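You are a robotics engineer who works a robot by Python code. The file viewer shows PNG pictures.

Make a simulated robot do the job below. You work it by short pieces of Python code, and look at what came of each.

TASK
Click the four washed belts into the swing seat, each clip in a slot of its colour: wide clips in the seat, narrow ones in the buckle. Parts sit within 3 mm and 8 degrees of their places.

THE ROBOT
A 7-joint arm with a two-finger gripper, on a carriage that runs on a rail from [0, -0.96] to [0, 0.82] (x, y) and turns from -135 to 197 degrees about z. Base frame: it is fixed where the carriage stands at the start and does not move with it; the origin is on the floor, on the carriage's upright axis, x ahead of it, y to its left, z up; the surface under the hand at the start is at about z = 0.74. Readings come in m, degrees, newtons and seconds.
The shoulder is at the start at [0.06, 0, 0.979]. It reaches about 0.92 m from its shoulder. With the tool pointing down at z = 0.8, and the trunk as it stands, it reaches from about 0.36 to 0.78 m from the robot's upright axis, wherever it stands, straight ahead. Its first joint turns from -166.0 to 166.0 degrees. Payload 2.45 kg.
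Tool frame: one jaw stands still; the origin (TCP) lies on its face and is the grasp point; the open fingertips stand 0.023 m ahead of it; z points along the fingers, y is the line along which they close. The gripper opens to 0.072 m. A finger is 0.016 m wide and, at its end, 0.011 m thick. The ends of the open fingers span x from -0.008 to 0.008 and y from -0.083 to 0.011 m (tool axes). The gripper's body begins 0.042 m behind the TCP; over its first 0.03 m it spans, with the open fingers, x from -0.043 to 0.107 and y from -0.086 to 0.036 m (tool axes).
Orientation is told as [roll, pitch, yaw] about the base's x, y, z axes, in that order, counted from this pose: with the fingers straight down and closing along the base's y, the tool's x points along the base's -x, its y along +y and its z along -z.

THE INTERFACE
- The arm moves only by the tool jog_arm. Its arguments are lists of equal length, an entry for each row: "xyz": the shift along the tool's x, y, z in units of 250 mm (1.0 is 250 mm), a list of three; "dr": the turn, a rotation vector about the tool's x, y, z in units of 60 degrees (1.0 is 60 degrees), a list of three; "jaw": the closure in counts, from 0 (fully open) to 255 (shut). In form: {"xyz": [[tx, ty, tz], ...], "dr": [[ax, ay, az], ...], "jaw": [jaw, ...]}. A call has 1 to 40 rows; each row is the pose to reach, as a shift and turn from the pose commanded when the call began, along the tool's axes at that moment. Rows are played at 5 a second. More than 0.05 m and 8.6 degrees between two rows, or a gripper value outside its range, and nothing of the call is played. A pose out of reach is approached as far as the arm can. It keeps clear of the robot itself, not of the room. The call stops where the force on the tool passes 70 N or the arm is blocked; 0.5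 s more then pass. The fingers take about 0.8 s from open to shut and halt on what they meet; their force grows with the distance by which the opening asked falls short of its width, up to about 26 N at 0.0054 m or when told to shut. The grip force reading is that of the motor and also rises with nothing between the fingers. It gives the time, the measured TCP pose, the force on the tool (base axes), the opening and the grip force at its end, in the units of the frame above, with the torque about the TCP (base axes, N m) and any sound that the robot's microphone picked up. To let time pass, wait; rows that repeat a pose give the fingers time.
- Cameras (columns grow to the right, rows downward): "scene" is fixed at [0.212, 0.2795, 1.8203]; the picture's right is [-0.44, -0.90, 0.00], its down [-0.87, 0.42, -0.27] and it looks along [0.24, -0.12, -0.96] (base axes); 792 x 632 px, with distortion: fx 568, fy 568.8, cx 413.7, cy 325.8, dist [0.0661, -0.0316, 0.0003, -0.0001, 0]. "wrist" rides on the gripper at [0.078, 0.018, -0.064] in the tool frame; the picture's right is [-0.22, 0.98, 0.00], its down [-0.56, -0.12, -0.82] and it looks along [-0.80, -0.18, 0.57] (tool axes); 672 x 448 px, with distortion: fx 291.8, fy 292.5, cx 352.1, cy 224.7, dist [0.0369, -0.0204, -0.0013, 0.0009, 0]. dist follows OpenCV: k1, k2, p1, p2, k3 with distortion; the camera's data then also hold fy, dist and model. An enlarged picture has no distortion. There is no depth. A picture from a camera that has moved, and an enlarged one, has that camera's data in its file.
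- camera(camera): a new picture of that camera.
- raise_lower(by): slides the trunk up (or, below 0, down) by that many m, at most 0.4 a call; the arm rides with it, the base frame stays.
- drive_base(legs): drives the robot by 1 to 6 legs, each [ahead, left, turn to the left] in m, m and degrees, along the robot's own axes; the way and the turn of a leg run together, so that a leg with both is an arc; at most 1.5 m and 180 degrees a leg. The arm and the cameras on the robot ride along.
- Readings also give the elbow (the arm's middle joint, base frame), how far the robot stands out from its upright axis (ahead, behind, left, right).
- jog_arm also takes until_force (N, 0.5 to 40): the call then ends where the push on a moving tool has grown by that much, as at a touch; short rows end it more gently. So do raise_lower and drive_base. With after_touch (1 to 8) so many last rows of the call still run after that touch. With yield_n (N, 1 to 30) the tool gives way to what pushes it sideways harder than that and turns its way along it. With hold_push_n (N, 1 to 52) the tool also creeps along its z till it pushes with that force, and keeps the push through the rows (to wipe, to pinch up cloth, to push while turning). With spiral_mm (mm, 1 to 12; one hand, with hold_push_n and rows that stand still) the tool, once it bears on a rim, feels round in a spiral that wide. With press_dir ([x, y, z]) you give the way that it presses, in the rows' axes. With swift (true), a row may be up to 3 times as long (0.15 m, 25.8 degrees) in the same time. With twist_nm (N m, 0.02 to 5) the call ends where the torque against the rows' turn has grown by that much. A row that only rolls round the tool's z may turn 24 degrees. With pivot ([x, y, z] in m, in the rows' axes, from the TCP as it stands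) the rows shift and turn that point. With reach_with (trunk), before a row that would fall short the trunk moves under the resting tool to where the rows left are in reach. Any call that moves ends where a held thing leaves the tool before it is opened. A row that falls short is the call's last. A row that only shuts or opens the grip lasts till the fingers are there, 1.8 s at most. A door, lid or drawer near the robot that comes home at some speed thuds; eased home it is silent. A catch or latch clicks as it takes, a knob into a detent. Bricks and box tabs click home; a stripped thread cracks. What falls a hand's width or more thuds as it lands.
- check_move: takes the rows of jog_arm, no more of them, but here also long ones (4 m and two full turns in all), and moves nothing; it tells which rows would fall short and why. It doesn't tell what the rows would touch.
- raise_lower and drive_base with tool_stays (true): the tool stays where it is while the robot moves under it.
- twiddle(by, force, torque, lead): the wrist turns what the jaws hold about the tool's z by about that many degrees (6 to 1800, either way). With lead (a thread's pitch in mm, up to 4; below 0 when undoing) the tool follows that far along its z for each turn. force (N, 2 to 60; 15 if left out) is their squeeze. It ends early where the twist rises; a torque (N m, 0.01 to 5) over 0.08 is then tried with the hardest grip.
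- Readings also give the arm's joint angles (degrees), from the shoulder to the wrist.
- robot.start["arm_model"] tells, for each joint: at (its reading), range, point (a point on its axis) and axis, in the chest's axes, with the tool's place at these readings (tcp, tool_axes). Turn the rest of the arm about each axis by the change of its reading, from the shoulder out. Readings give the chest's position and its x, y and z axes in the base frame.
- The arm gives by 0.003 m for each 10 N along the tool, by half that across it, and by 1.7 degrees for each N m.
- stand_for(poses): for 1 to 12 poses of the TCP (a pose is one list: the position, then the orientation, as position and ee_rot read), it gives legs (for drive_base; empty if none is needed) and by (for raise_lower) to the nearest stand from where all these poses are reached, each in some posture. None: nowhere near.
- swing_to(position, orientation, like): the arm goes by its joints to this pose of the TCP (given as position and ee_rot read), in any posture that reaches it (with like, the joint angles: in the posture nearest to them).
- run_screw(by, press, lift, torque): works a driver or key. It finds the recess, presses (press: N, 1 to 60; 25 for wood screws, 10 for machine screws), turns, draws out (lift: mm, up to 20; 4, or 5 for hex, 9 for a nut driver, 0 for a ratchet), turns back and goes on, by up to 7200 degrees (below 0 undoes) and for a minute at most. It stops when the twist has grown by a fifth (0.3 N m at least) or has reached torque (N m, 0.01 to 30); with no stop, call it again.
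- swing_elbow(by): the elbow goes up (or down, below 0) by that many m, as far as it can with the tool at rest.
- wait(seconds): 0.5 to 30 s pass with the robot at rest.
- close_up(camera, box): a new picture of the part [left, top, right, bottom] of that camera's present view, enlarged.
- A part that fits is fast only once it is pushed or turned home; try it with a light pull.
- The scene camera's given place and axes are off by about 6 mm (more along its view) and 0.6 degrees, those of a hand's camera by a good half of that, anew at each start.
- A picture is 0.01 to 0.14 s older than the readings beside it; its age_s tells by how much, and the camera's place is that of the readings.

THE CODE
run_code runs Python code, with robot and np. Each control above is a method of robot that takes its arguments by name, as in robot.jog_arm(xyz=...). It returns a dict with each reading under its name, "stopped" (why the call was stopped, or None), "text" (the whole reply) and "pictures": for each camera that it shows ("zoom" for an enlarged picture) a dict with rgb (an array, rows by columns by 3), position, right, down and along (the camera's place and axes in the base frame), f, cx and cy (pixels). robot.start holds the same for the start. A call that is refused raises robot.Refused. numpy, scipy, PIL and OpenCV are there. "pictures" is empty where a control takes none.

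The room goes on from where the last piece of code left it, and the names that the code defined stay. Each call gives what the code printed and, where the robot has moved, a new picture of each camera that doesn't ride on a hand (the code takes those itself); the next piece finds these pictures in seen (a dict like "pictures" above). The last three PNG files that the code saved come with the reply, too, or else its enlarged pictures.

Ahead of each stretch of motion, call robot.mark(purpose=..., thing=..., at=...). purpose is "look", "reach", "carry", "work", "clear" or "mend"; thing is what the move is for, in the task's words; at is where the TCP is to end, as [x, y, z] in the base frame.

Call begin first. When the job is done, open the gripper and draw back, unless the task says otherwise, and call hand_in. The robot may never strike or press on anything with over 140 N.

Request:
begin()

```text
The code runs in /workdir/runs/start0.
time_s: 0.0
position: [0.442, -0.1503, 1.0854]
ee_rot: [0.0, 0.1, 0.0]
ft_force: [0.6, 0.6, -0.8]
moment: [0.01, 0.0, -0.02]
finger_gap: 0.0721
finger_force: 0.0
joint angles: [15.4, 9.2, -6.8, 106.6, -20.0, 75.7, -43.9]
elbow: [0.1555, -0.0347, 1.3759]
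trunk travel left (down, up): [-0.462, 0.128]
robot x, y, heading: [0.0013, 0.0008, -0.1]
stands out: [0.507, 0.228, 1.03, 1.17]
chest position: [-0.0002, 0.0001, 0.9793]
chest axes: [[1.0, 0.0, 0.0], [0.0, 1.0, 0.0], [0.0, 0.0, 1.0]]
at 0 s; pictures: scene
```

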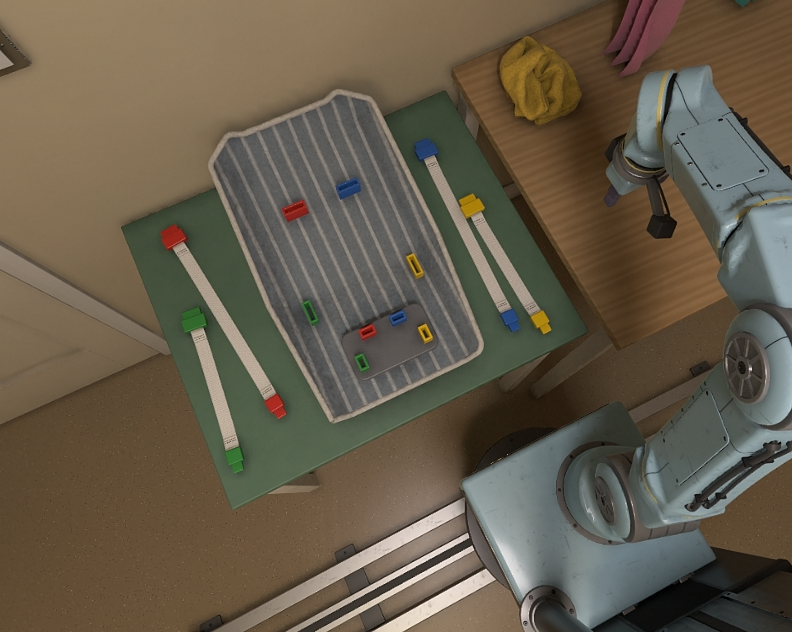

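```python
import pprint
from PIL import Image
s=robot.start
print(s.keys())
for k,v in s.items():
    if k!='pictures': print(k, v)
p=s['pictures']['scene']
print({k:v for k,v in p.items() if k!='rgb'})
r=robot.close_up(camera='scene',box=[270,240,470,400])
print({k:(v if k!='rgb' else v.shape) for k,v in r['pictures']['zoom'].items()})
r=robot.close_up(camera='scene',box=[200,80,420,256])
r=robot.close_up(camera='scene',box=[100,60,620,520])
```

```text
dict_keys(['stopped', 'text', 'time_s', 'position', 'ee_rot', 'ft_force', 'moment', 'finger_gap', 'finger_force', 'joint angles', 'elbow', 'trunk travel left (down, up)', 'robot x, y, heading', 'stands out', 'chest position', 'chest axes', 'pictures', 'arm_model'])
stopped None
text time_s: 0.0
position: [0.442, -0.1503, 1.0854]
ee_rot: [0.0, 0.1, 0.0]
ft_force: [0.6, 0.6, -0.8]
moment: [0.01, 0.0, -0.02]
finger_gap: 0.0721
finger_force: 0.0
joint angles: [15.4, 9.2, -6.8, 106.6, -20.0, 75.7, -43.9]
elbow: [0.1555, -0.0347, 1.3759]
trunk travel left (down, up): [-0.462, 0.128]
robot x, y, heading: [0.0013, 0.0008, -0.1]
stands out: [0.507, 0.228, 1.03, 1.17]
chest position: [-0.0002, 0.0001, 0.9793]
chest axes: [[1.0, 0.0, 0.0], [0.0, 1.0, 0.0], [0.0, 0.0, 1.0]]
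time_s 0.0
position [0.442, -0.1503, 1.0854]
ee_rot [0.0, 0.1, 0.0]
ft_force [0.6, 0.6, -0.8]
moment [0.01, 0.0, -0.02]
finger_gap 0.0721
finger_force 0.0
joint angles [15.4, 9.2, -6.8, 106.6, -20.0, 75.7, -43.9]
elbow [0.1555, -0.0347, 1.3759]
trunk travel left (down, up) [-0.462, 0.128]
robot x, y, heading [0.0013, 0.0008, -0.1]
stands out [0.507, 0.228, 1.03, 1.17]
chest position [-0.0002, 0.0001, 0.9793]
chest axes [[1.0, 0.0, 0.0], [0.0, 1.0, 0.0], [0.0, 0.0, 1.0]]
arm_model {'at': [15.4, 9.21, -6.82, 106.64, -20.05, 75.74, -43.91], 'range': [[-164.0, 164.0], [-84.0, 118.0], [-147.0, 147.0], [2.0, 147.0], [-164.0, 164.0], [-164.0, 164.0], [-172.0, 172.0]], 'point': [[0.06, 0.0, -0.1684], [0.06, 0.0, 0.0], [0.0788, -0.0052, 0.1202], [0.1576, -0.0316, 0.3946], [0.2595, -0.0732, 0.3839], [0.4426, -0.1497, 0.2881], [0.4426, -0.1497, 0.2181]], 'axis': [[0.0, 0.0, -1.0], [0.2656, 0.9641, 0.0], [0.1543, -0.0425, 0.9871], [0.3766, 0.9262, -0.019], [0.831, -0.3469, -0.4349], [0.6005, 0.6238, -0.5002], [0.0, -0.0001, -1.0]], 'slides': [False, False, False, False, False, False, False], 'tcp': [0.4426, -0.1497, 0.1065], 'tool_axes': [[-1.0, -0.0001, 0.0], [-0.0001, 1.0, -0.0001], [0.0, -0.0001, -1.0]]}
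{'position': array([0.212 , 0.2795, 1.8203]), 'right': array([-0.4351, -0.9004,  0.    ]), 'down': array([-0.8667,  0.4188, -0.271 ]), 'along': array([ 0.244 , -0.1179, -0.9626]), 'f': 568.0, 'cx': 413.7, 'cy': 325.8, 'fy': 568.8, 'dist': array([ 0.0661, -0.0316,  0.0003, -0.0001,  0.    ]), 'model': 'radial', 'age_s': 0.028}
{'position': array([0.212 , 0.2795, 1.8203]), 'right': array([-0.4351, -0.9004,  0.    ]), 'down': array([-0.8667,  0.4188, -0.271 ]), 'along': array([ 0.244 , -0.1179, -0.9626]), 'f': 2250.8, 'cx': 567.9, 'cy': 339.0, 'age_s': 0.028, 'rgb': (632, 792, 3)}
at 0 s; pictures: 002_zoom.png, 003_zoom.png, 004_zoom.png
```

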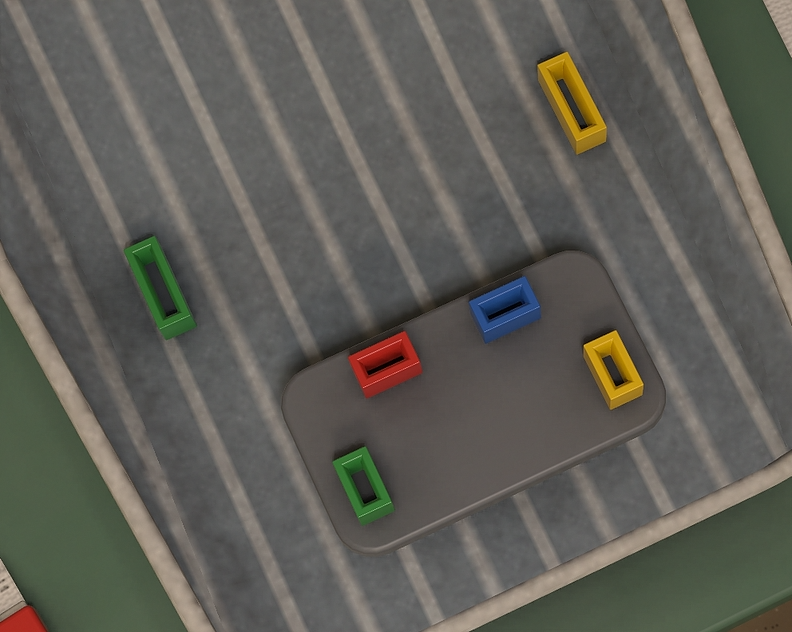

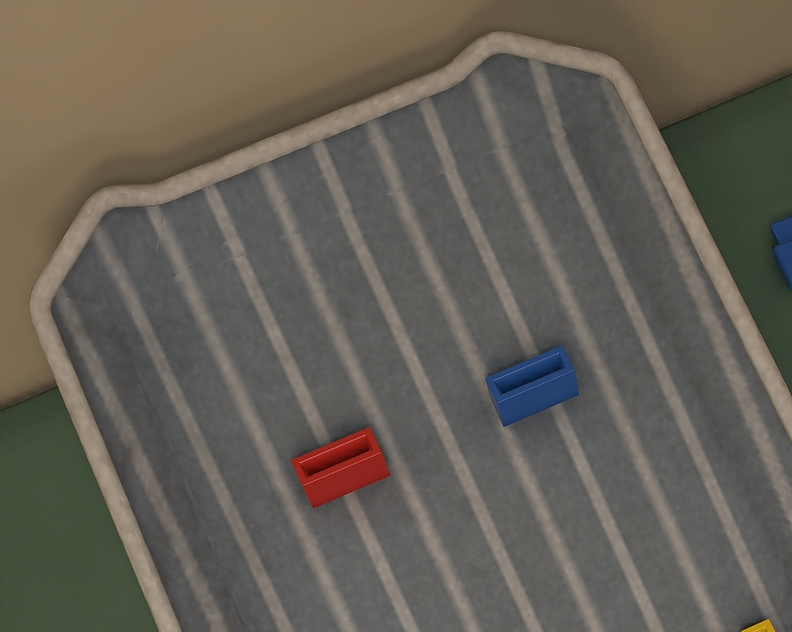

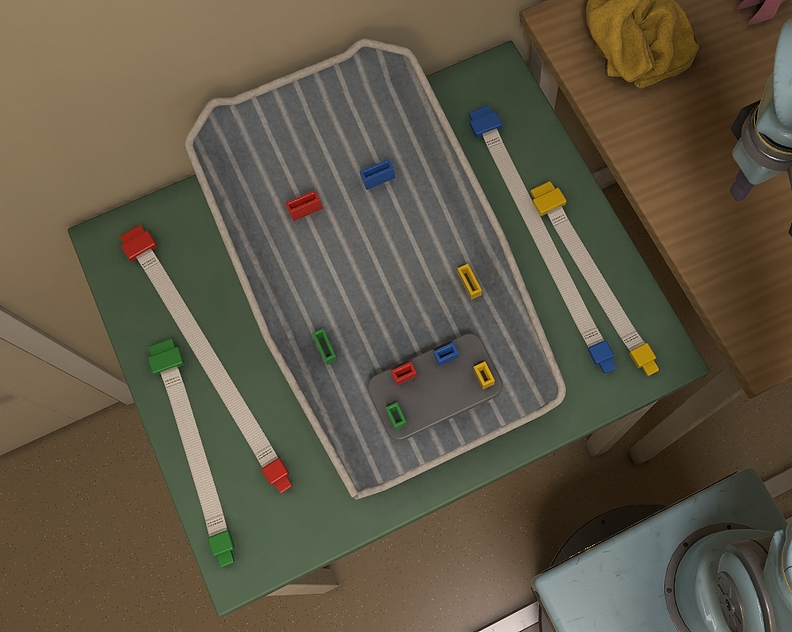

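```python
Z={}
def cz(name,c,w=132,cam='scene'):
    h=w*632/792 if cam=='scene' else w*448/672
    r=robot.close_up(camera=cam,box=[c[0]-w/2,c[1]-h/2,c[0]+w/2,c[1]+h/2])
    Z[name]=r['pictures']['zoom']; return Z[name]
cz('a',(185,278),160)
cz('b',(250,435),132)
cz('c',(450,180),132)
```

```text
at 0 s; pictures: 005_zoom.png, 006_zoom.png, 007_zoom.png
```

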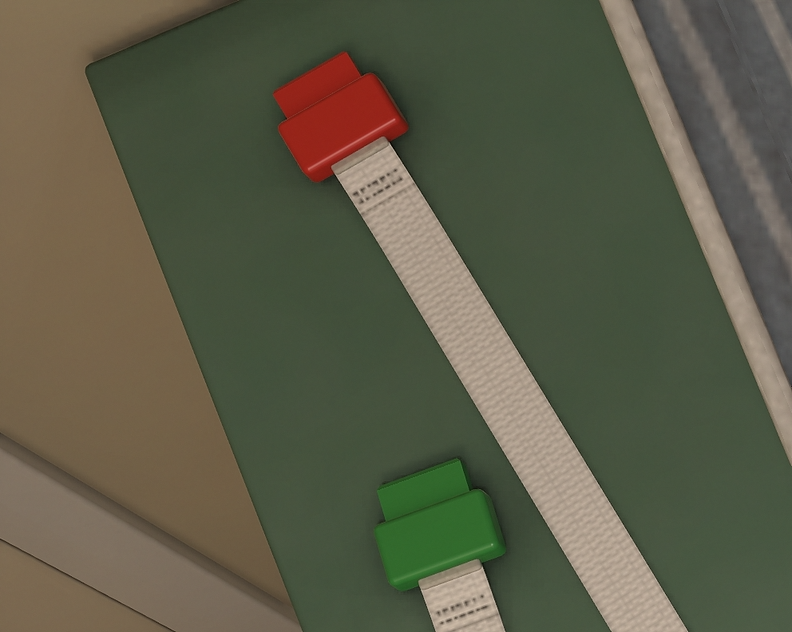

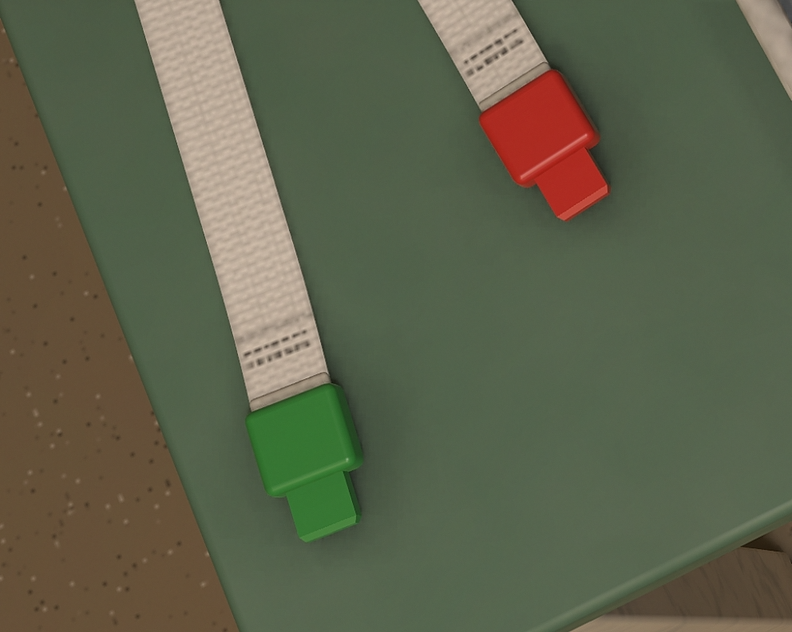

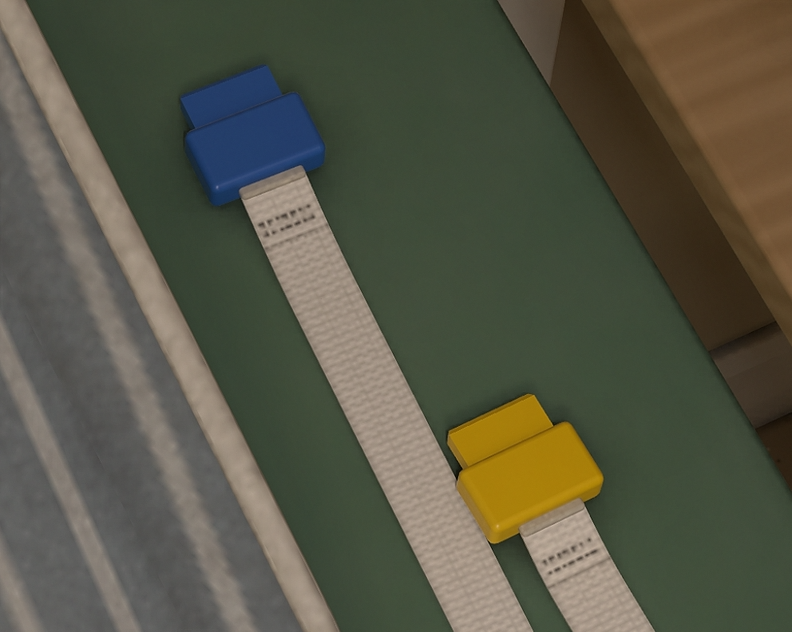

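```python
cz('d',(525,310),132)
cz('e',(660,170),200)
r=robot.camera(camera='wrist')
w0=r['pictures']['wrist']
print({k:v for k,v in w0.items() if k!='rgb'})
Image.fromarray(Z['d']['rgb']).save('d.png');Image.fromarray(Z['e']['rgb']).save('e.png')
Image.fromarray(w0['rgb']).save('w.png')
```

```text
{'position': array([ 0.3619, -0.1311,  1.1505]), 'right': array([ 2.171e-01,  9.762e-01, -2.000e-04]), 'down': array([ 0.5598, -0.1243,  0.8193]), 'along': array([ 0.7997, -0.178 , -0.5734]), 'f': 291.8, 'cx': 352.1, 'cy': 224.7, 'fy': 292.5, 'dist': array([ 0.0369, -0.0204, -0.0013,  0.0009,  0.    ]), 'model': 'radial', 'age_s': 0.041}
at 0 s; pictures: d.png, e.png, w.png
```

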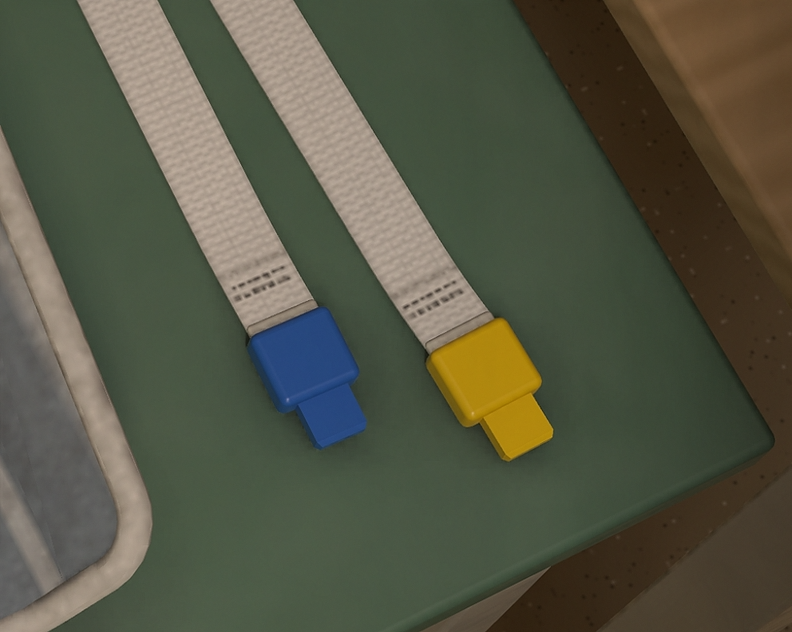

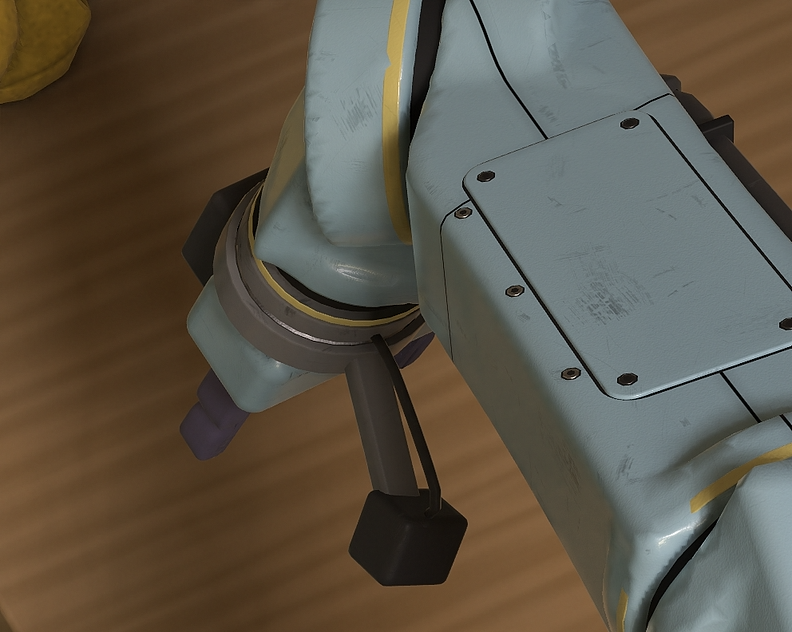

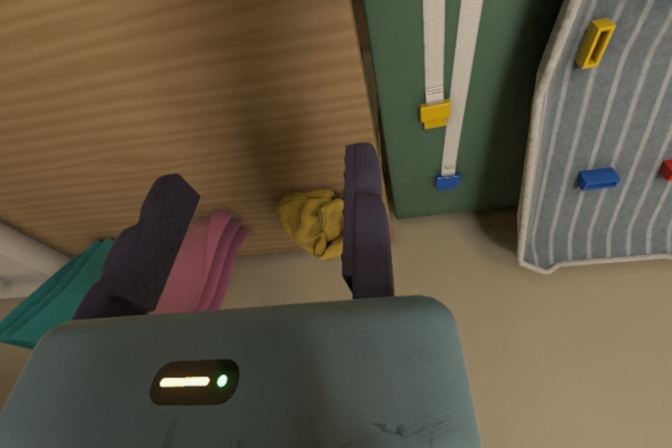

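```python
cz('w1',(440,148),150,'wrist')
cz('w2',(598,45),112,'wrist')
cz('w3',(615,180),112,'wrist')
for k in ['w1','w2','w3']: print({a:b for a,b in Z[k].items() if a!='rgb'})
```

```text
{'position': array([ 0.3619, -0.1311,  1.1505]), 'right': array([ 2.171e-01,  9.762e-01, -2.000e-04]), 'down': array([ 0.5598, -0.1243,  0.8193]), 'along': array([ 0.7997, -0.178 , -0.5734]), 'f': 1317.4, 'cx': -56.7, 'cy': 566.2, 'age_s': 0.041}
{'position': array([ 0.3619, -0.1311,  1.1505]), 'right': array([ 2.171e-01,  9.762e-01, -2.000e-04]), 'down': array([ 0.5598, -0.1243,  0.8193]), 'along': array([ 0.7997, -0.178 , -0.5734]), 'f': 1747.7, 'cx': -1114.1, 'cy': 1279.7, 'age_s': 0.041}
{'position': array([ 0.3619, -0.1311,  1.1505]), 'right': array([ 2.171e-01,  9.762e-01, -2.000e-04]), 'down': array([ 0.5598, -0.1243,  0.8193]), 'along': array([ 0.7997, -0.178 , -0.5734]), 'f': 1777.6, 'cx': -1237.9, 'cy': 489.3, 'age_s': 0.041}
at 0 s; pictures: 011_zoom.png, 012_zoom.png, 013_zoom.png
```

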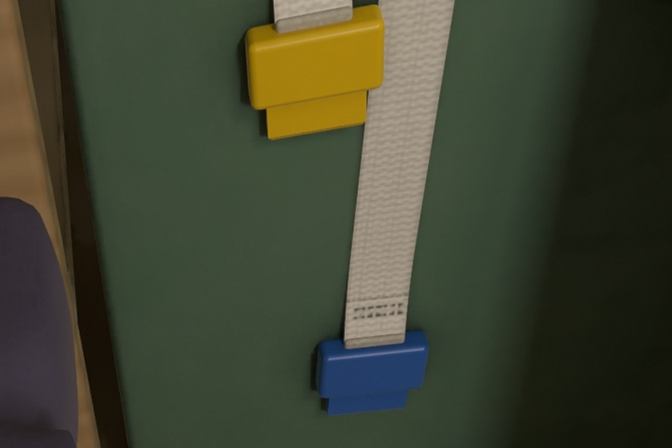

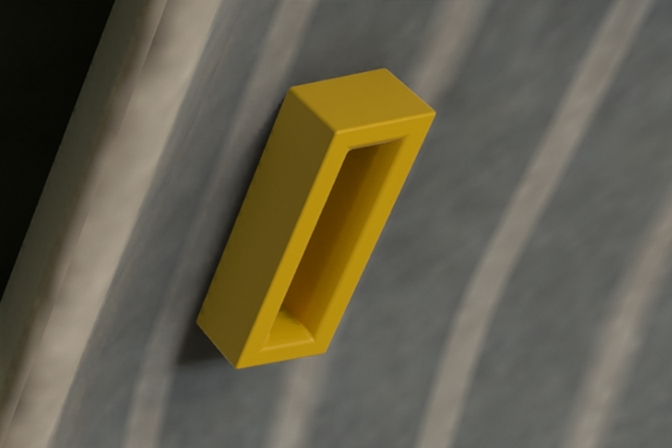

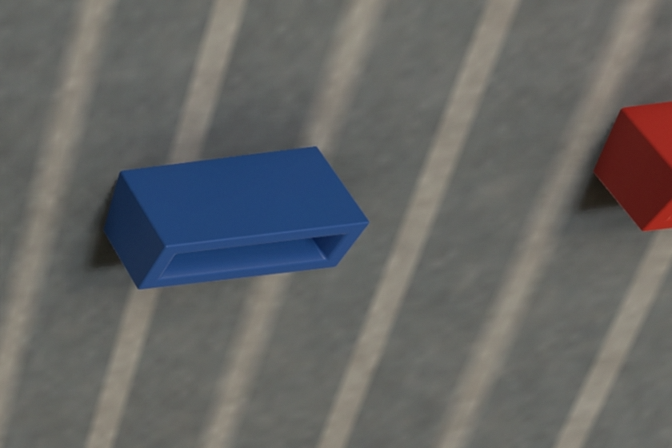

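```python
cz('s1',(322,200),132)
cz('s2',(405,297),132)
cz('s3',(342,337),132)
```

```text
at 0 s; pictures: 014_zoom.png, 015_zoom.png, 016_zoom.png
```

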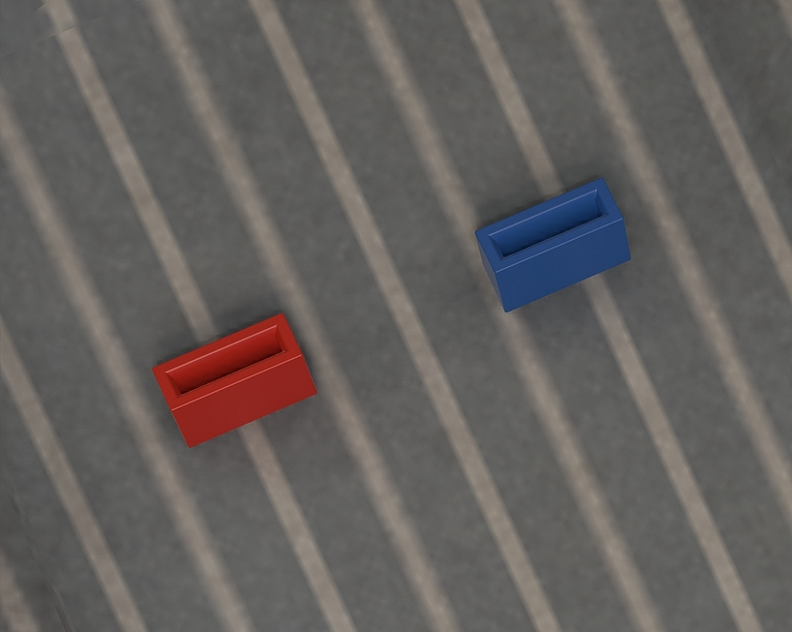

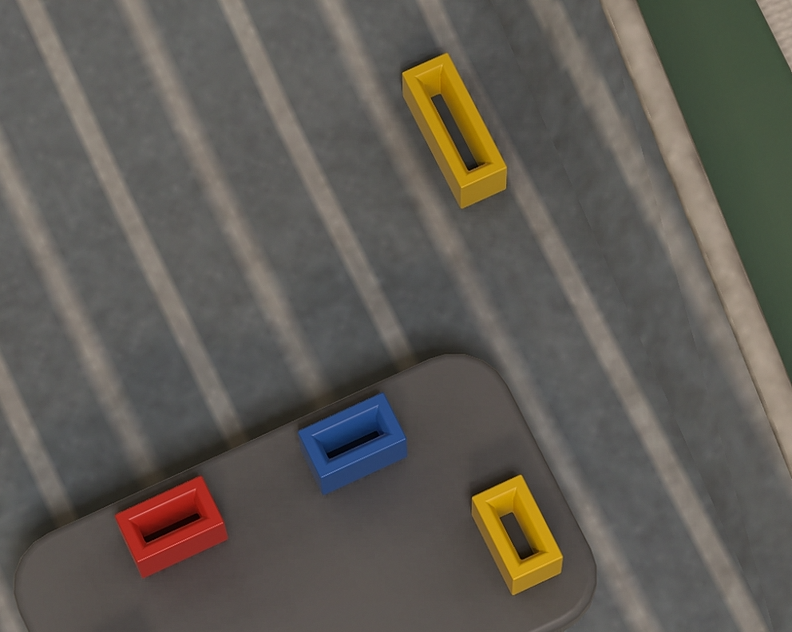

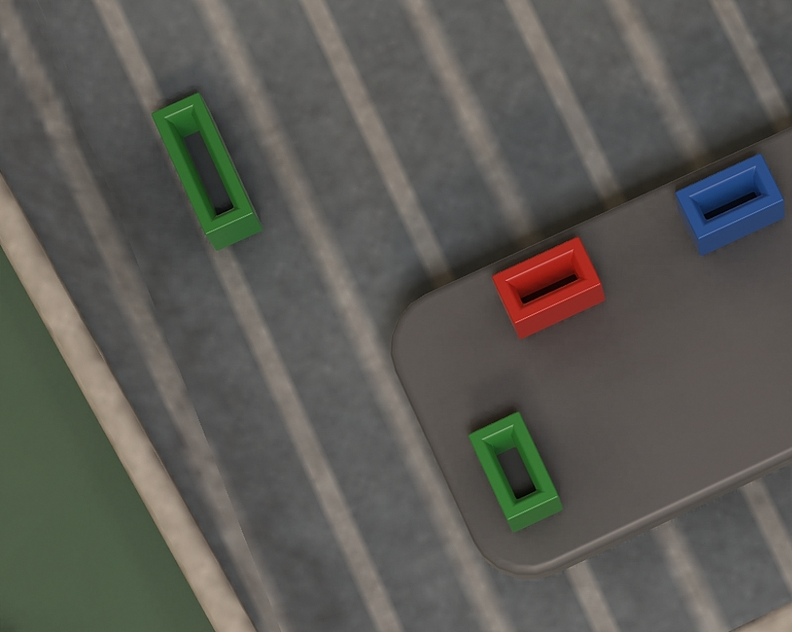

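```python
import cv2
np.set_printoptions(precision=4,suppress=True,linewidth=150)
def ray(p,uv):
    u,v=uv
    if 'dist' in p and p.get('dist') is not None:
        K=np.array([[p['f'],0,p['cx']],[0,p.get('fy',p['f']),p['cy']],[0,0,1]])
        x,y=cv2.undistortPoints(np.array([[[u,v]]],float),K,np.array(p['dist'])).ravel()
    else:
        x=(u-p['cx'])/p['f'];y=(v-p['cy'])/p['f']
    d=x*np.array(p['right'])+y*np.array(p['down'])+np.array(p['along'])
    return np.array(p['position'],float),d/np.linalg.norm(d)
def onz(p,uv,z):
    o,d=ray(p,uv); return o+d*(z-o[2])/d[2]
def tri(*obs):
    A=np.zeros((3,3));b=np.zeros(3);R=[]
    for p,uv in obs:
        o,d=ray(p,uv);M=np.eye(3)-np.outer(d,d);A+=M;b+=M@o;R.append((o,M))
    X=np.linalg.solve(A,b)
    return X,[round(float(np.linalg.norm(M@(X-o))),4) for o,M in R]
def proj(p,X):
    X=np.atleast_2d(X)-np.array(p['position'])
    x=X@np.array(p['right']);y=X@np.array(p['down']);z=X@np.array(p['along'])
    x=x/z;y=y/z
    if p.get('dist') is not None:
        k1,k2,p1,p2,k3=p['dist'];r2=x*x+y*y;g=1+k1*r2+k2*r2*r2+k3*r2**3
        x,y=x*g+2*p1*x*y+p2*(r2+2*x*x),y*g+p1*(r2+2*y*y)+2*p2*x*y
    return np.stack([x*p['f']+p['cx'],y*p.get('fy',p['f'])+p['cy']],1)
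print('yellow slot')
for a,b in [((403,72),(326,352)),((446,54),(237,368)),((505,166),(335,132)),((461,186),(436,113)),((506,188),(290,88)),((463,208),(386,68))]:
    print(tri((Z['s2'],a),(Z['w2'],b)))
print('blue slot')
for a,b in [((476,231),(335,266)),((603,178),(139,289)),((623,218),(165,246)),((495,271),(368,222)),((630,259),(121,171)),((506,311),(317,147))]:
    print(tri((Z['s1'],a),(Z['w3'],b)))
print('yellow clip tongue')
for a,b in [((447,431),(366,123)),((533,394),(268,139))]:
    print(tri((Z['c'],a),(Z['w1'],b)))
print('blue clip tongue')
for a,b in [((180,99),(406,407)),((267,65),(328,415))]:
    print(tri((Z['c'],a),(Z['w1'],b)))
S0=robot.start['pictures']['scene']
print('table corner',tri((S0,(446,91)),(w0,(397,218))))
print('seat corner',tri((S0,(372,98)),(w0,(521,262))),tri((S0,(338,91)),(w0,(546,271))))
```

```text
yellow slot
(array([0.5995, 0.1081, 0.8021]), [0.0019, 0.0019])
(array([0.5996, 0.0927, 0.8011]), [0.0017, 0.0017])
(array([0.5562, 0.0926, 0.8018]), [0.0021, 0.0021])
(array([0.5561, 0.1082, 0.8026]), [0.0019, 0.0019])
(array([0.5554, 0.0923, 0.7844]), [0.0018, 0.0018])
(array([0.5553, 0.1079, 0.7849]), [0.0017, 0.0017])
blue slot
(array([0.7666, 0.1757, 0.8546]), [0.0012, 0.0012])
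(array([0.7663, 0.1322, 0.8543]), [0.0013, 0.0013])
(array([0.7507, 0.1324, 0.8539]), [0.0015, 0.0015])
(array([0.7511, 0.176 , 0.8544]), [0.0013, 0.0013])
(array([0.7503, 0.1325, 0.8288]), [0.0015, 0.0015])
(array([0.7504, 0.1759, 0.8297]), [0.0013, 0.0013])
yellow clip tongue
(array([ 0.6823, -0.0501,  0.7557]), [0.0034, 0.0034])
(array([ 0.6831, -0.084 ,  0.7537]), [0.0033, 0.0033])
blue clip tongue
(array([ 0.8435, -0.0256,  0.7521]), [0.0022, 0.0022])
(array([ 0.843 , -0.0598,  0.7508]), [0.0024, 0.0024])
table corner (array([ 0.9412, -0.1509,  0.7346]), [0.0028, 0.0028])
seat corner (array([0.8648, 0.0507, 0.9154]), [0.0031, 0.0031]) (array([0.905 , 0.1005, 0.9172]), [0.0019, 0.0019])
at 0 s; pictures: none, as the robot has not moved
```

```python
def rect(p,pts,z):
    P=np.array([onz(p,q,z) for q in pts]);c=P.mean(0)
    e=[P[(i+1)%4]-P[i] for i in range(4)]
    return c,[round(float(np.linalg.norm(x))*1000,1) for x in e],[round(float(np.degrees(np.arctan2(x[1],x[0]))),1) for x in e]
SL={'Yw':('s2',[(403,72),(446,54),(505,166),(461,186)],0.802),
'Gw':('s3',[(153,112),(198,93),(256,207),(211,227)],0.802),
'Bw':('s1',[(476,231),(603,178),(623,218),(495,271)],0.854),
'Rw':('s1',[(153,368),(283,313),(302,355),(172,410)],0.854),
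'Bn':('s2',[(300,429),(382,394),(403,435),(321,470)],0.81),
'Rn':('s2',[(116,515),(200,477),(223,519),(138,556)],0.81),
'Yn':('s2',[(472,497),(521,476),(561,554),(512,575)],0.81),
'Gn':('s3',[(470,434),(518,412),(558,493),(509,514)],0.81)}
for k,(n,pts,z) in SL.items(): print(k,rect(Z[n],pts,z))
print('clips tongue')
CT={'Bw':('c',[(180,99),(267,65),(283,96),(194,128)]),'Yw':('c',[(447,431),(533,394),(553,427),(464,467)]),
'Rw':('a',[(273,92),(346,52),(362,78),(287,119)]),'Gw':('a',[(377,486),(460,458),(471,490),(386,520)]),
'Rn':('b',[(536,182),(586,151),(608,186),(559,217)]),'Gn':('b',[(286,494),(345,472),(359,514),(300,536)]),
'Bn':('d',[(297,406),(349,384),(368,421),(316,444)]),'Yn':('d',[(480,420),(531,393),(553,429),(503,457)])}
for k,(n,pts) in CT.items(): print(k,rect(Z[n],pts,0.750))
print('bodies')
CB={'Bw':('c',[(183,134),(297,91),(325,146),(211,192)]),'Yw':('c',[(455,473),(568,420),(603,477),(490,531)]),
'Rw':('a',[(276,124),(373,70),(405,120),(307,174)]),'Gw':('a',[(373,526),(484,487),(503,543),(391,583)]),
'Rn':('b',[(477,117),(556,67),(599,135),(520,184)]),'Gn':('b',[(244,416),(337,381),(363,459),(269,494)]),
'Bn':('d',[(245,341),(326,305),(360,372),(279,408)]),'Yn':('d',[(425,358),(504,315),(543,379),(465,422)])}
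for k,(n,pts) in CB.items(): print(k,rect(Z[n],pts,0.753))
print('table',[onz(S0,q,0.74) for q in [(122,228),(446,91),(586,332),(234,508)]])
cz('w4',(570,140),400,'wrist')
cz('w5',(270,230),330,'wrist')
cz('s4',(410,225),380)
```

```text
Yw (array([0.5798, 0.0998, 0.802 ]), [15.2, 42.8, 15.6, 43.2], [-91.5, -179.7, 90.0, -0.3])
Gw (array([0.5806, 0.3167, 0.802 ]), [15.2, 42.3, 15.1, 42.5], [-91.4, -177.7, 89.5, 2.3])
Bw (array([0.7601, 0.1533, 0.854 ]), [43.6, 15.6, 43.8, 15.4], [-90.4, 179.5, 89.3, -1.0])
Rw (array([0.7602, 0.2627, 0.854 ]), [43.7, 15.9, 43.6, 15.9], [-90.1, 179.0, 89.8, -0.5])
Bn (array([0.4973, 0.1747, 0.81  ]), [27.7, 14.8, 27.6, 14.8], [-91.7, -179.5, 88.2, 0.9])
Rn (array([0.4971, 0.2368, 0.81  ]), [28.3, 15.3, 28.3, 14.8], [-90.4, -177.1, 88.7, 2.8])
Yn (array([0.4483, 0.142 , 0.81  ]), [16.5, 27.6, 16.4, 27.6], [-91.8, -179.8, 88.0, 0.4])
Gn (array([0.4485, 0.2698, 0.81  ]), [15.9, 28.1, 16.0, 27.6], [-90.4, -178.9, 88.0, 1.0])
clips tongue
Bw (array([ 0.8394, -0.0447,  0.75  ]), [34.1, 13.9, 34.4, 12.8], [-91.8, 178.1, 86.5, -2.9])
Yw (array([ 0.6806, -0.0707,  0.75  ]), [33.4, 14.3, 34.8, 14.9], [-90.5, -178.4, 90.4, -3.7])
Rw (array([0.8788, 0.5079, 0.75  ]), [33.2, 14.1, 34.0, 14.0], [-83.1, -171.8, 96.8, 5.0])
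Gw (array([0.6958, 0.5275, 0.75  ]), [33.6, 14.4, 34.5, 14.9], [-95.6, 177.4, 85.2, -5.9])
Rn (array([0.4404, 0.4464, 0.75  ]), [17.8, 13.2, 17.5, 13.4], [-83.0, -171.1, 97.4, 10.2])
Gn (array([0.3836, 0.5511, 0.75  ]), [18.6, 13.5, 18.5, 13.4], [-95.3, 177.2, 84.7, -2.6])
Bn (array([ 0.3971, -0.0278,  0.75  ]), [18.8, 13.7, 18.9, 14.0], [-92.5, 178.2, 88.4, -2.2])
Yn (array([ 0.3678, -0.08  ,  0.75  ]), [19.5, 13.7, 19.3, 14.2], [-87.8, -178.1, 93.4, 2.5])
bodies
Bw (array([ 0.8182, -0.0434,  0.753 ]), [44.2, 24.3, 44.5, 25.3], [-92.6, 177.8, 88.7, -2.8])
Yw (array([ 0.6594, -0.071 ,  0.753 ]), [44.4, 24.6, 44.4, 24.8], [-88.7, -178.2, 91.6, 1.9])
Rw (array([0.8573, 0.5041, 0.753 ]), [44.1, 27.2, 44.2, 26.8], [-82.7, -170.9, 96.8, 8.8])
Gw (array([0.6741, 0.5282, 0.753 ]), [44.9, 24.9, 45.1, 25.0], [-94.9, 177.2, 85.3, -3.3])
Rn (array([0.4612, 0.4487, 0.753 ]), [28.3, 25.9, 28.0, 25.5], [-82.2, -171.0, 97.0, 9.7])
Gn (array([0.4041, 0.5485, 0.753 ]), [29.4, 25.2, 29.5, 25.0], [-94.9, 177.1, 84.7, -3.2])
Bn (array([ 0.4179, -0.0275,  0.753 ]), [29.7, 25.0, 29.5, 24.9], [-91.3, 177.8, 88.6, -1.8])
Yn (array([ 0.3886, -0.0788,  0.753 ]), [30.4, 24.6, 30.0, 24.7], [-87.0, -178.3, 93.2, 2.7])
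table [array([0.9315, 0.5932, 0.74  ]), array([ 0.9396, -0.1514,  0.74  ]), array([ 0.3277, -0.1512,  0.74  ]), array([0.321 , 0.5846, 0.74  ])]
Traceback (most recent call last):
  File "code7", line 28, in <module>
    cz('w4',(570,140),400,'wrist')
    ~~^^^^^^^^^^^^^^^^^^^^^^^^^^^^
  File "code2", line 5, in cz
    r=robot.close_up(camera=cam,box=[c[0]-w/2,c[1]-h/2,c[0]+w/2,c[1]+h/2])
Refused: 770.0 is not a number from 0 to 672
at 0 s; pictures: none, as the robot has not moved
```

```python
cz('w4',(462,140),420,'wrist')
cz('w5',(250,230),360,'wrist')
cz('s4',(410,225),380)
```

```text
at 0 s; pictures: 017_zoom.png, 018_zoom.png, 019_zoom.png
```

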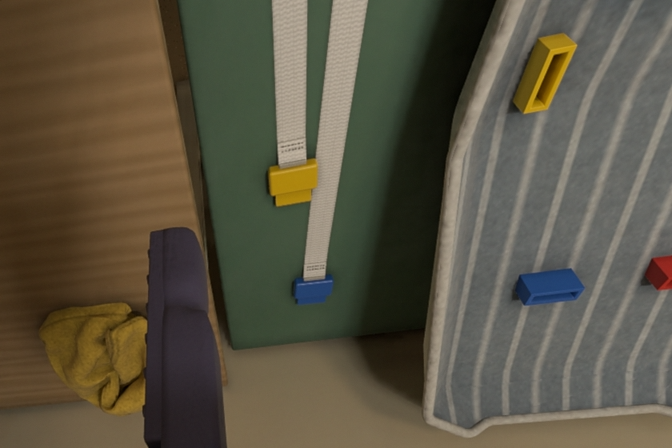

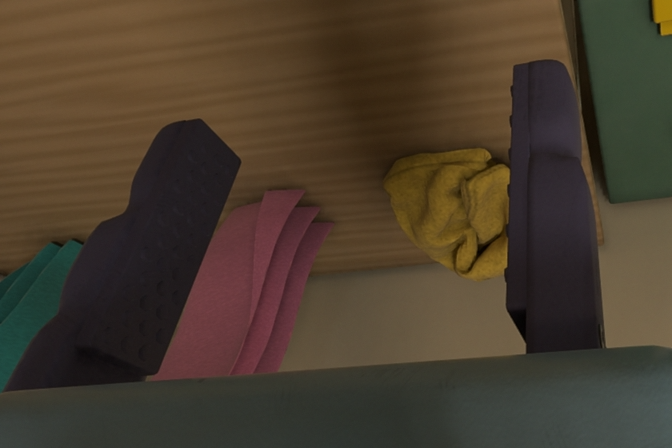

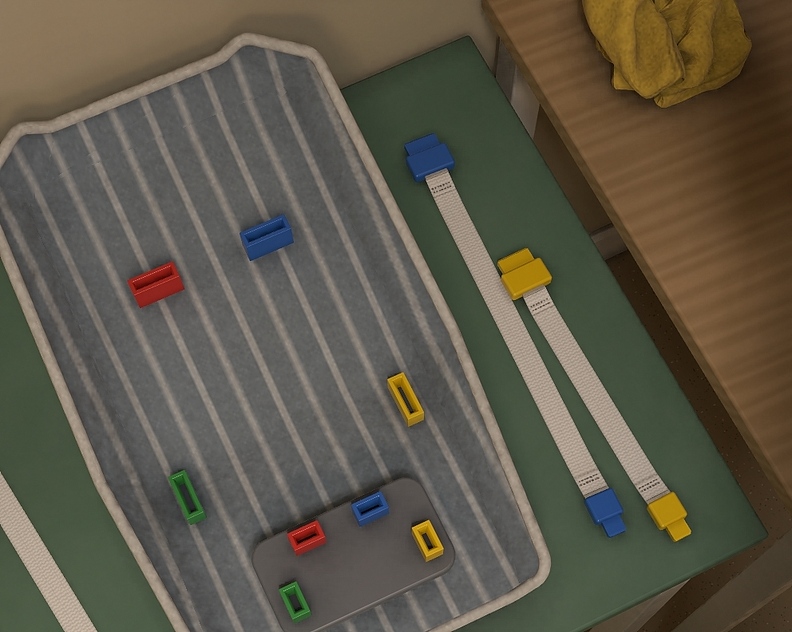

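```python
def dens(pts,n=60):
    pts=np.array(pts,float);return np.concatenate([np.linspace(pts[i],pts[i+1],n) for i in range(len(pts)-1)])
def curve(pa,A,pb,B):
    A=dens(A)
    for b in B:
        r=[tri((pa,a),(pb,b)) for a in A]
        o2,d2=ray(pb,b);sg=[]
        for a in A:
            o1,d1=ray(pa,a);n=np.cross(d1,d2);n/=np.linalg.norm(n);sg.append((o1-o2)@n)
        i=np.argmin(np.abs(np.array(sg)-SG));print(b,r[i])
o1,d1=ray(Z['s2'],(403,72));o2,d2=ray(Z['w2'],(326,352));n=np.cross(d1,d2);SG=(o1-o2)@n/np.linalg.norm(n);print(SG)
curve(Z['s4'],[(318,60),(345,112),(385,193),(420,263),(452,328),(480,395),(510,470),(545,560)],Z['w4'],[(510,0),(485,65),(462,130),(451,180),(442,270),(434,350),(429,410)])
for z in (0.77,0.78,0.79,0.80): print(z,onz(S0,(482,348),z),onz(S0,(333,420),z),onz(S0,(410,388),z))
print('buckle',[onz(S0,q,0.795) for q in [(340,336),(421,301),(440,345),(359,382)]])
from scipy.spatial.transform import Rotation as Rot, Slerp
R0=np.diag([-1.,1,-1])
def RfromE(e): return Rot.from_euler('xyz',e,degrees=True).as_matrix()@R0
def EfromR(R): return Rot.from_matrix(R@R0.T).as_euler('xyz',degrees=True)
Rs=RfromE(robot.start['ee_rot']);ps=np.array(robot.start['position'])
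for q in [(0.008,0,0.023),(0.008,0.011,0.023),(-0.008,0,0.023),(0.008,-0.072,0.023),(-0.008,-0.072,0.023),(0.008,-0.083,0.023),(0.03,0.036,-0.042),(0.03,-0.086,-0.042),(0.043,0.036,-0.042)]:
    print(q,proj(Z['w5'],ps+Rs@np.array(q)),proj(w0,ps+Rs@np.array(q)))
for uv in [(440,298),(60,322),(250,308)]:
    o,d=ray(w0,uv);o=Rs.T@(o-ps);d=Rs.T@d;print(o+d*(-0.042-o[2])/d[2])
```

```text
0.003804985447729921
(510, 0) (array([0.5109, 0.0462, 0.8199]), [0.0016, 0.0016])
(485, 65) (array([0.5458, 0.0429, 0.8212]), [0.0018, 0.0018])
(462, 130) (array([0.5882, 0.0397, 0.8238]), [0.002, 0.002])
(451, 180) (array([0.6243, 0.0391, 0.8314]), [0.0021, 0.0021])
(442, 270) (array([0.6971, 0.0424, 0.8563]), [0.0017, 0.0017])
(434, 350) (array([0.7794, 0.0464, 0.8837]), [0.0017, 0.0017])
(429, 410) (array([0.8556, 0.0509, 0.9094]), [0.0018, 0.0018])
0.77 [0.3825 0.0531 0.77  ] [0.3815 0.3616 0.77  ] [0.373  0.2093 0.77  ]
0.78 [0.3808 0.0553 0.78  ] [0.3799 0.3608 0.78  ] [0.3715 0.21   0.78  ]
0.79 [0.3792 0.0575 0.79  ] [0.3783 0.36   0.79  ] [0.37   0.2107 0.79  ]
0.8 [0.3776 0.0596 0.8   ] [0.3766 0.3593 0.8   ] [0.3684 0.2113 0.8   ]
buckle [array([0.5139, 0.2862, 0.795 ]), array([0.5098, 0.1202, 0.795 ]), array([0.4173, 0.126 , 0.795 ]), array([0.4196, 0.2899, 0.795 ])]
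(0.008, 0, 0.023) [[510.3027  68.48  ]] [[344.0333 147.2287]]
(0.008, 0.011, 0.023) [[563.9405  59.0212]] [[372.5867 142.1237]]
(-0.008, 0, 0.023) [[527.2359 122.9644]] [[353.0291 176.3837]]
(0.008, -0.072, 0.023) [[200.925  123.0373]] [[178.2796 175.8605]]
(-0.008, -0.072, 0.023) [[245.169  167.3364]] [[202.3521 199.761 ]]
(0.008, -0.083, 0.023) [[159.1868 130.3977]] [[155.623  179.7073]]
(0.03, 0.036, -0.042) [[823.7998 291.46  ]] [[511.9973 266.3407]]
(0.03, -0.086, -0.042) [[-175.3667  383.8065]] [[-19.1842 314.4865]]
(0.043, 0.036, -0.042) [[862.6634 211.7303]] [[533.1765 223.4974]]
[ 0.0174  0.0244 -0.042 ]
[ 0.0216 -0.0709 -0.042 ]
[ 0.0205 -0.0182 -0.042 ]
at 0 s; pictures: none, as the robot has not moved
```

```python
AM=robot.start['arm_model']
Q0=np.array(AM['at']);PT=np.array(AM['point']);AX=np.array(AM['axis']);AX/=np.linalg.norm(AX,axis=1)[:,None];RG=np.array(AM['range'])
def fk(q,chest):
    R=np.eye(3);t=np.zeros(3);P=[];A=[]
    for i in range(7):
        P.append(R@PT[i]+t);A.append(R@AX[i])
        Ri=Rot.from_rotvec(AX[i]*np.radians(q[i]-Q0[i])).as_matrix()
        t=t+R@(PT[i]-Ri@PT[i]);R=R@Ri
    return R@np.array(AM['tcp'])+t+chest,R@np.array(AM['tool_axes']).T,np.array(P)+chest,np.array(A)
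ch=np.array(robot.start['chest position'])
p,R,P,A=fk(Q0,ch)
z=cz('arm',(641,190),300)
im=z['rgb'].copy()
def dot(im,p,X,c=(255,0,0),r=3):
    for u in proj(p,X): cv2.circle(im,(int(round(u[0])),int(round(u[1]))),r,c,-1)
def line(im,p,X,c=(255,0,0),closed=False):
    u=np.round(proj(p,np.array(X))*16).astype(np.int32);cv2.polylines(im,[u],closed,c,1,cv2.LINE_AA,4)
dot(im,z,P[3:]);dot(im,z,p);line(im,z,[P[3],P[5],p])
dot(im,z,[P[5]+A[5]*k for k in (-0.1,-0.075,-0.05,-0.025,0.025,0.05)],(0,255,0))
dot(im,z,[p+R@np.array(q) for q in [(0.078,0.018,-0.064),(0.107,0.036,-0.072),(-0.043,0.036,-0.072),(-0.043,-0.086,-0.072)]],(255,255,0))
Image.fromarray(im).save('a.png')
```

```text
at 0 s; pictures: a.png
```

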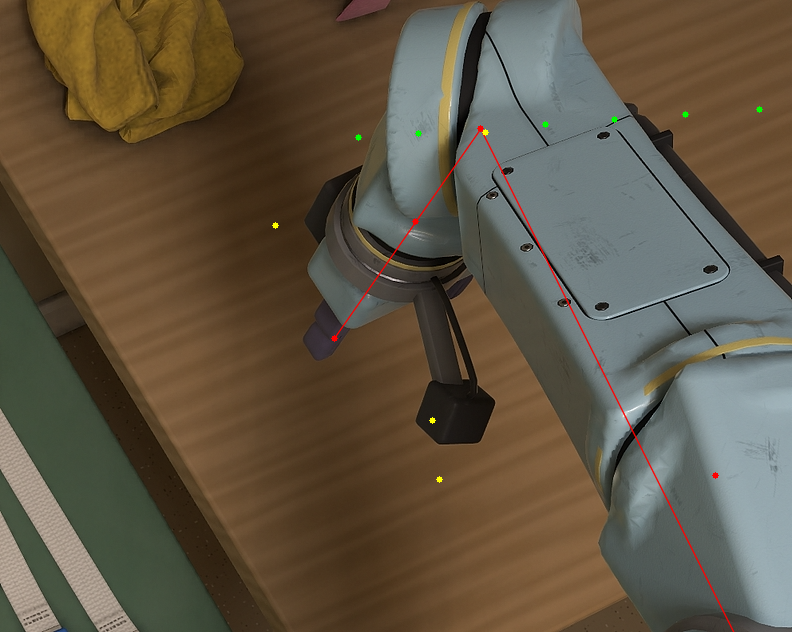

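```python
p,R,P,A=fk(np.zeros(7),np.zeros(3));print(p,'\n',R,'\n',P,'\n',A)
def unit(v): v=np.array(v,float);return v/np.linalg.norm(v)
def Rtool(t,n,th):
    t=unit(t);n=unit(n);c,s=np.cos(np.radians(th)),np.sin(np.radians(th))
    x=c*t+s*n;z=s*t-c*n
    return np.stack([x,np.cross(z,x),z],1)
def hd(a): return np.array([np.cos(np.radians(a)),np.sin(np.radians(a)),0])
UP=np.array([0,0,1.])
def ik(p,R,q,chest,it=60,qn=None,kn=0.0):
    q=np.array(q,float)
    for _ in range(it):
        pp,RR,P,A=fk(q,chest)
        e=np.r_[p-pp,0.3*Rot.from_matrix(R@RR.T).as_rotvec()]
        J=np.concatenate([np.cross(A,pp-P).T,0.3*A.T])
        Ji=J.T@np.linalg.inv(J@J.T+1e-4*np.eye(6))
        dq=Ji@e
        if qn is not None: dq+=(np.eye(7)-Ji@J)@np.radians(qn-q)*kn
        m=np.abs(dq).max()
        if m>0.2: dq*=0.2/m
        q=np.clip(q+np.degrees(dq),RG[:,0],RG[:,1])
        if np.linalg.norm(e)<1e-4 and qn is None: break
    return q,np.linalg.norm(e)
def simpath(poses,q,chest,n=25,show=True):
    p,R,_,_=fk(q,chest);out=[]
    for nm,p1,R1 in poses:
        rv=Rot.from_matrix(R1@R.T).as_rotvec();em=0
        for s in np.linspace(0,1,n+1)[1:]:
            q,e=ik(p+(p1-p)*s,Rot.from_rotvec(rv*s).as_matrix()@R,q,chest,15);em=max(em,e)
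        p,R=p1,R1;P=fk(q,chest)[2]
        if show: print(nm,q.round(0),'err',round(em,4),'elbow',P[3].round(2),'wrist',P[5].round(3))
    return q
chest=np.array([0,0.208,0.979]);th=50
V=lambda *a:np.array(a,float)
seq=[('a',V(0.6,0,0.95),Rtool(hd(90),UP,20)),('pickBw',V(0.81,-0.06,0.757),Rtool(hd(0),UP,th)),
('mid',V(0.7,0.05,1.05),Rtool(hd(90),UP,0)),('insBw',V(0.75,0.175,0.88),Rtool(-UP,hd(180),th)),
('pickBn',V(0.5,-0.02,0.757),Rtool(hd(180),UP,th)),('insBn nat',V(0.49,0.19,0.835),Rtool(-UP,hd(180),th)),
('mid',V(0.5,0.15,0.9),Rtool(hd(90),UP,0)),('insBn roll',V(0.5,0.16,0.835),Rtool(-UP,hd(0),th)),
('pickRw',V(0.85,0.48,0.757),Rtool(hd(8),UP,th)),('pickYw',V(0.65,-0.09,0.757),Rtool(hd(0),UP,th)),
('insYw in',V(0.6,0.11,0.83),Rtool(-UP,hd(90),th)),('pickYn',V(0.45,-0.04,0.757),Rtool(hd(210),UP,th)),('insYn out',V(0.435,0.13,0.835),Rtool(-UP,hd(270),th)),
('mid',V(0.5,0.3,1.0),Rtool(hd(135),UP,0)),('pickGw',V(0.66,0.5,0.757),Rtool(hd(-4),UP,th)),('insGw in',V(0.56,0.31,0.83),Rtool(-UP,hd(-90),th)),
]
q=simpath(seq,Q0,chest)
```

```text
[ 0.06   -0.      0.9116] 
 [[ 1.     -0.0001 -0.0001]
 [ 0.0001  1.     -0.0001]
 [ 0.0001  0.0001  1.    ]] 
 [[ 0.06    0.     -0.1684]
 [ 0.06    0.      0.    ]
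 [ 0.06   -0.      0.1218]
 [ 0.0983 -0.      0.4059]
 [ 0.06    0.      0.5097]
 [ 0.06   -0.      0.73  ]
 [ 0.06   -0.      0.8   ]] 
 [[ 0.      0.     -1.    ]
 [ 0.      1.      0.    ]
 [-0.      0.      1.    ]
 [-0.0001  1.     -0.    ]
 [-0.     -0.0001  1.    ]
 [-0.0002  0.8659  0.5002]
 [-0.0001 -0.0001  1.    ]]
a [ 16.  44. -20.  77.   6.  88.  20.] err 0.0 elbow [0.35 0.11 1.24] wrist [ 0.6   -0.062  1.121]
pickBw [ 16.  74. -19.  59.  93.  32.  71.] err 0.0 elbow [0.44 0.09 1.05] wrist [ 0.671 -0.06   0.874]
mid [  2.  52. -33.  44.  -9. 108.  30.] err 0.0 elbow [0.4  0.17 1.2 ] wrist [0.7   0.05  1.232]
insBw [  5.  47.   3.  89.   5.   4. -11.] err 0.0 elbow [0.38 0.18 1.23] wrist [0.633 0.175 1.019]
pickBn [ 15.  68. -12.  74. -39. 103. -53.] err 0.0 elbow [0.43 0.1  1.1 ] wrist [ 0.639 -0.02   0.874]
insBn nat [ 14.  34.  13. 143.  17. -43.  -1.] err 0.0 elbow [0.31 0.15 1.29] wrist [0.373 0.19  0.974]
mid [-32.  40. -55. 116.  30.  56.  26.] err 0.0001 elbow [0.31 0.33 1.28] wrist [0.5   0.15  1.082]
insBn roll [-32.  73. -68.  94.   4. 115.  93.] err 0.0 elbow [0.41 0.39 1.08] wrist [0.617 0.16  0.974]
pickRw [-41. 101. -96.  43. 104.  43. 151.] err 0.0001 elbow [0.39 0.44 0.91] wrist [0.712 0.461 0.874]
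pickYw [ -9. 107. -93.  96. 122. 108.  61.] err 0.0001 elbow [0.45 0.23 0.86] wrist [ 0.511 -0.09   0.874]
insYw in [ -39.  114. -117.   98.   54.  104.    4.] err 0.0 elbow [0.38 0.42 0.83] wrist [0.6   0.227 0.969]
pickYn [ -21.   90.  -74.   95.   16.   81. -110.] err 0.0 elbow [0.45 0.32 0.97] wrist [0.57  0.03  0.874]
insYn out [  30.   39.    4.  123.   30.   57. -172.] err 0.0017 elbow [0.31 0.07 1.27] wrist [0.435 0.013 0.974]
mid [-49.  26. -50. 109.   6.  66.  16.] err 0.0 elbow [0.21 0.34 1.33] wrist [0.5   0.3   1.182]
pickGw [-62.  72. -47.  93. 162.  10.  74.] err 0.0 elbow [0.27 0.54 1.08] wrist [0.521 0.51  0.874]
insGw in [ 41.  65.  62. 107. 164. -37. 120.] err 0.0001 elbow [ 0.37 -0.01  1.13] wrist [0.56  0.193 0.969]
at 0 s; pictures: none, as the robot has not moved
```

```python
last=robot.start
def pose(r=None):
    r=r or last
    return np.array(r['position'],float),RfromE(r['ee_rot'])
def rows_for(poses,base=None):
    p0,Rb=base or pose()
    xyz=[list(map(float,Rb.T@(p-p0)/0.25)) for p,R in poses]
    dr=[];prev=np.zeros(3)
    for p,R in poses:
        rv=Rot.from_matrix(Rb.T@R).as_rotvec();a=np.linalg.norm(rv)
        if a>1e-6:
            alt=rv*(1-2*np.pi/a)
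            if np.linalg.norm(alt-prev)<np.linalg.norm(rv-prev): rv=alt
        prev=rv;dr.append(list(map(float,np.degrees(rv)/60)))
    return xyz,dr
def check(poses,off=np.zeros(3)):
    xyz,dr=rows_for([(p-off,R) for p,R in poses])
    r=robot.check_move(xyz=xyz,dr=dr,jaw=[0]*len(xyz));return r
th=50
def Rz(a): return Rot.from_euler('z',a,degrees=True).as_matrix()
seqB=[(V(0.55,-0.1,1.0),Rtool(hd(90),UP,10)),(V(0.81,-0.065,0.762),Rtool(hd(-2),UP,th)),
(V(0.7,-0.06,1.05),Rtool(hd(0),UP,th)),(V(0.55,-0.04,1.27),Rtool(hd(0),UP,th)),(V(0.55,0.17,1.25),Rtool(hd(0),UP,th)),(V(0.7,0.15,1.05),Rtool(hd(0),UP,th)),
(V(0.73,0.15,1.0),Rtool(hd(0),UP,45)@Rz(-90)),(V(0.75,0.175,0.88),Rtool(-UP,hd(180),th)),(V(0.68,0.175,0.98),Rtool(-UP,hd(180),th)),
(V(0.57,0.21,0.808),Rtool(hd(180),UP,45)),(V(0.54,0.19,0.9),Rtool(hd(180),UP,45)@Rz(90)),(V(0.505,0.16,0.835),Rtool(-UP,hd(0),45))]
print((Rtool(hd(0),UP,45)@Rz(-90))[:,0],(Rtool(hd(180),UP,45)@Rz(90))[:,0])
r=check(seqB);print(r)
for off in [V(0,0,0.12),V(0,0.2,0.12),V(0,0.2,0.05)]:
    print(off,check(seqB,off)['text'])
```

```text
[0. 1. 0.] [-0.  1.  0.]
{'stopped': None, 'text': 'every row is in reach', 'every row is in reach': '', 'pictures': {}}
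[0.   0.   0.12] every row is in reach
[0.   0.2  0.12] every row is in reach
[0.   0.2  0.05] every row is in reach
at 0 s; pictures: scene
```

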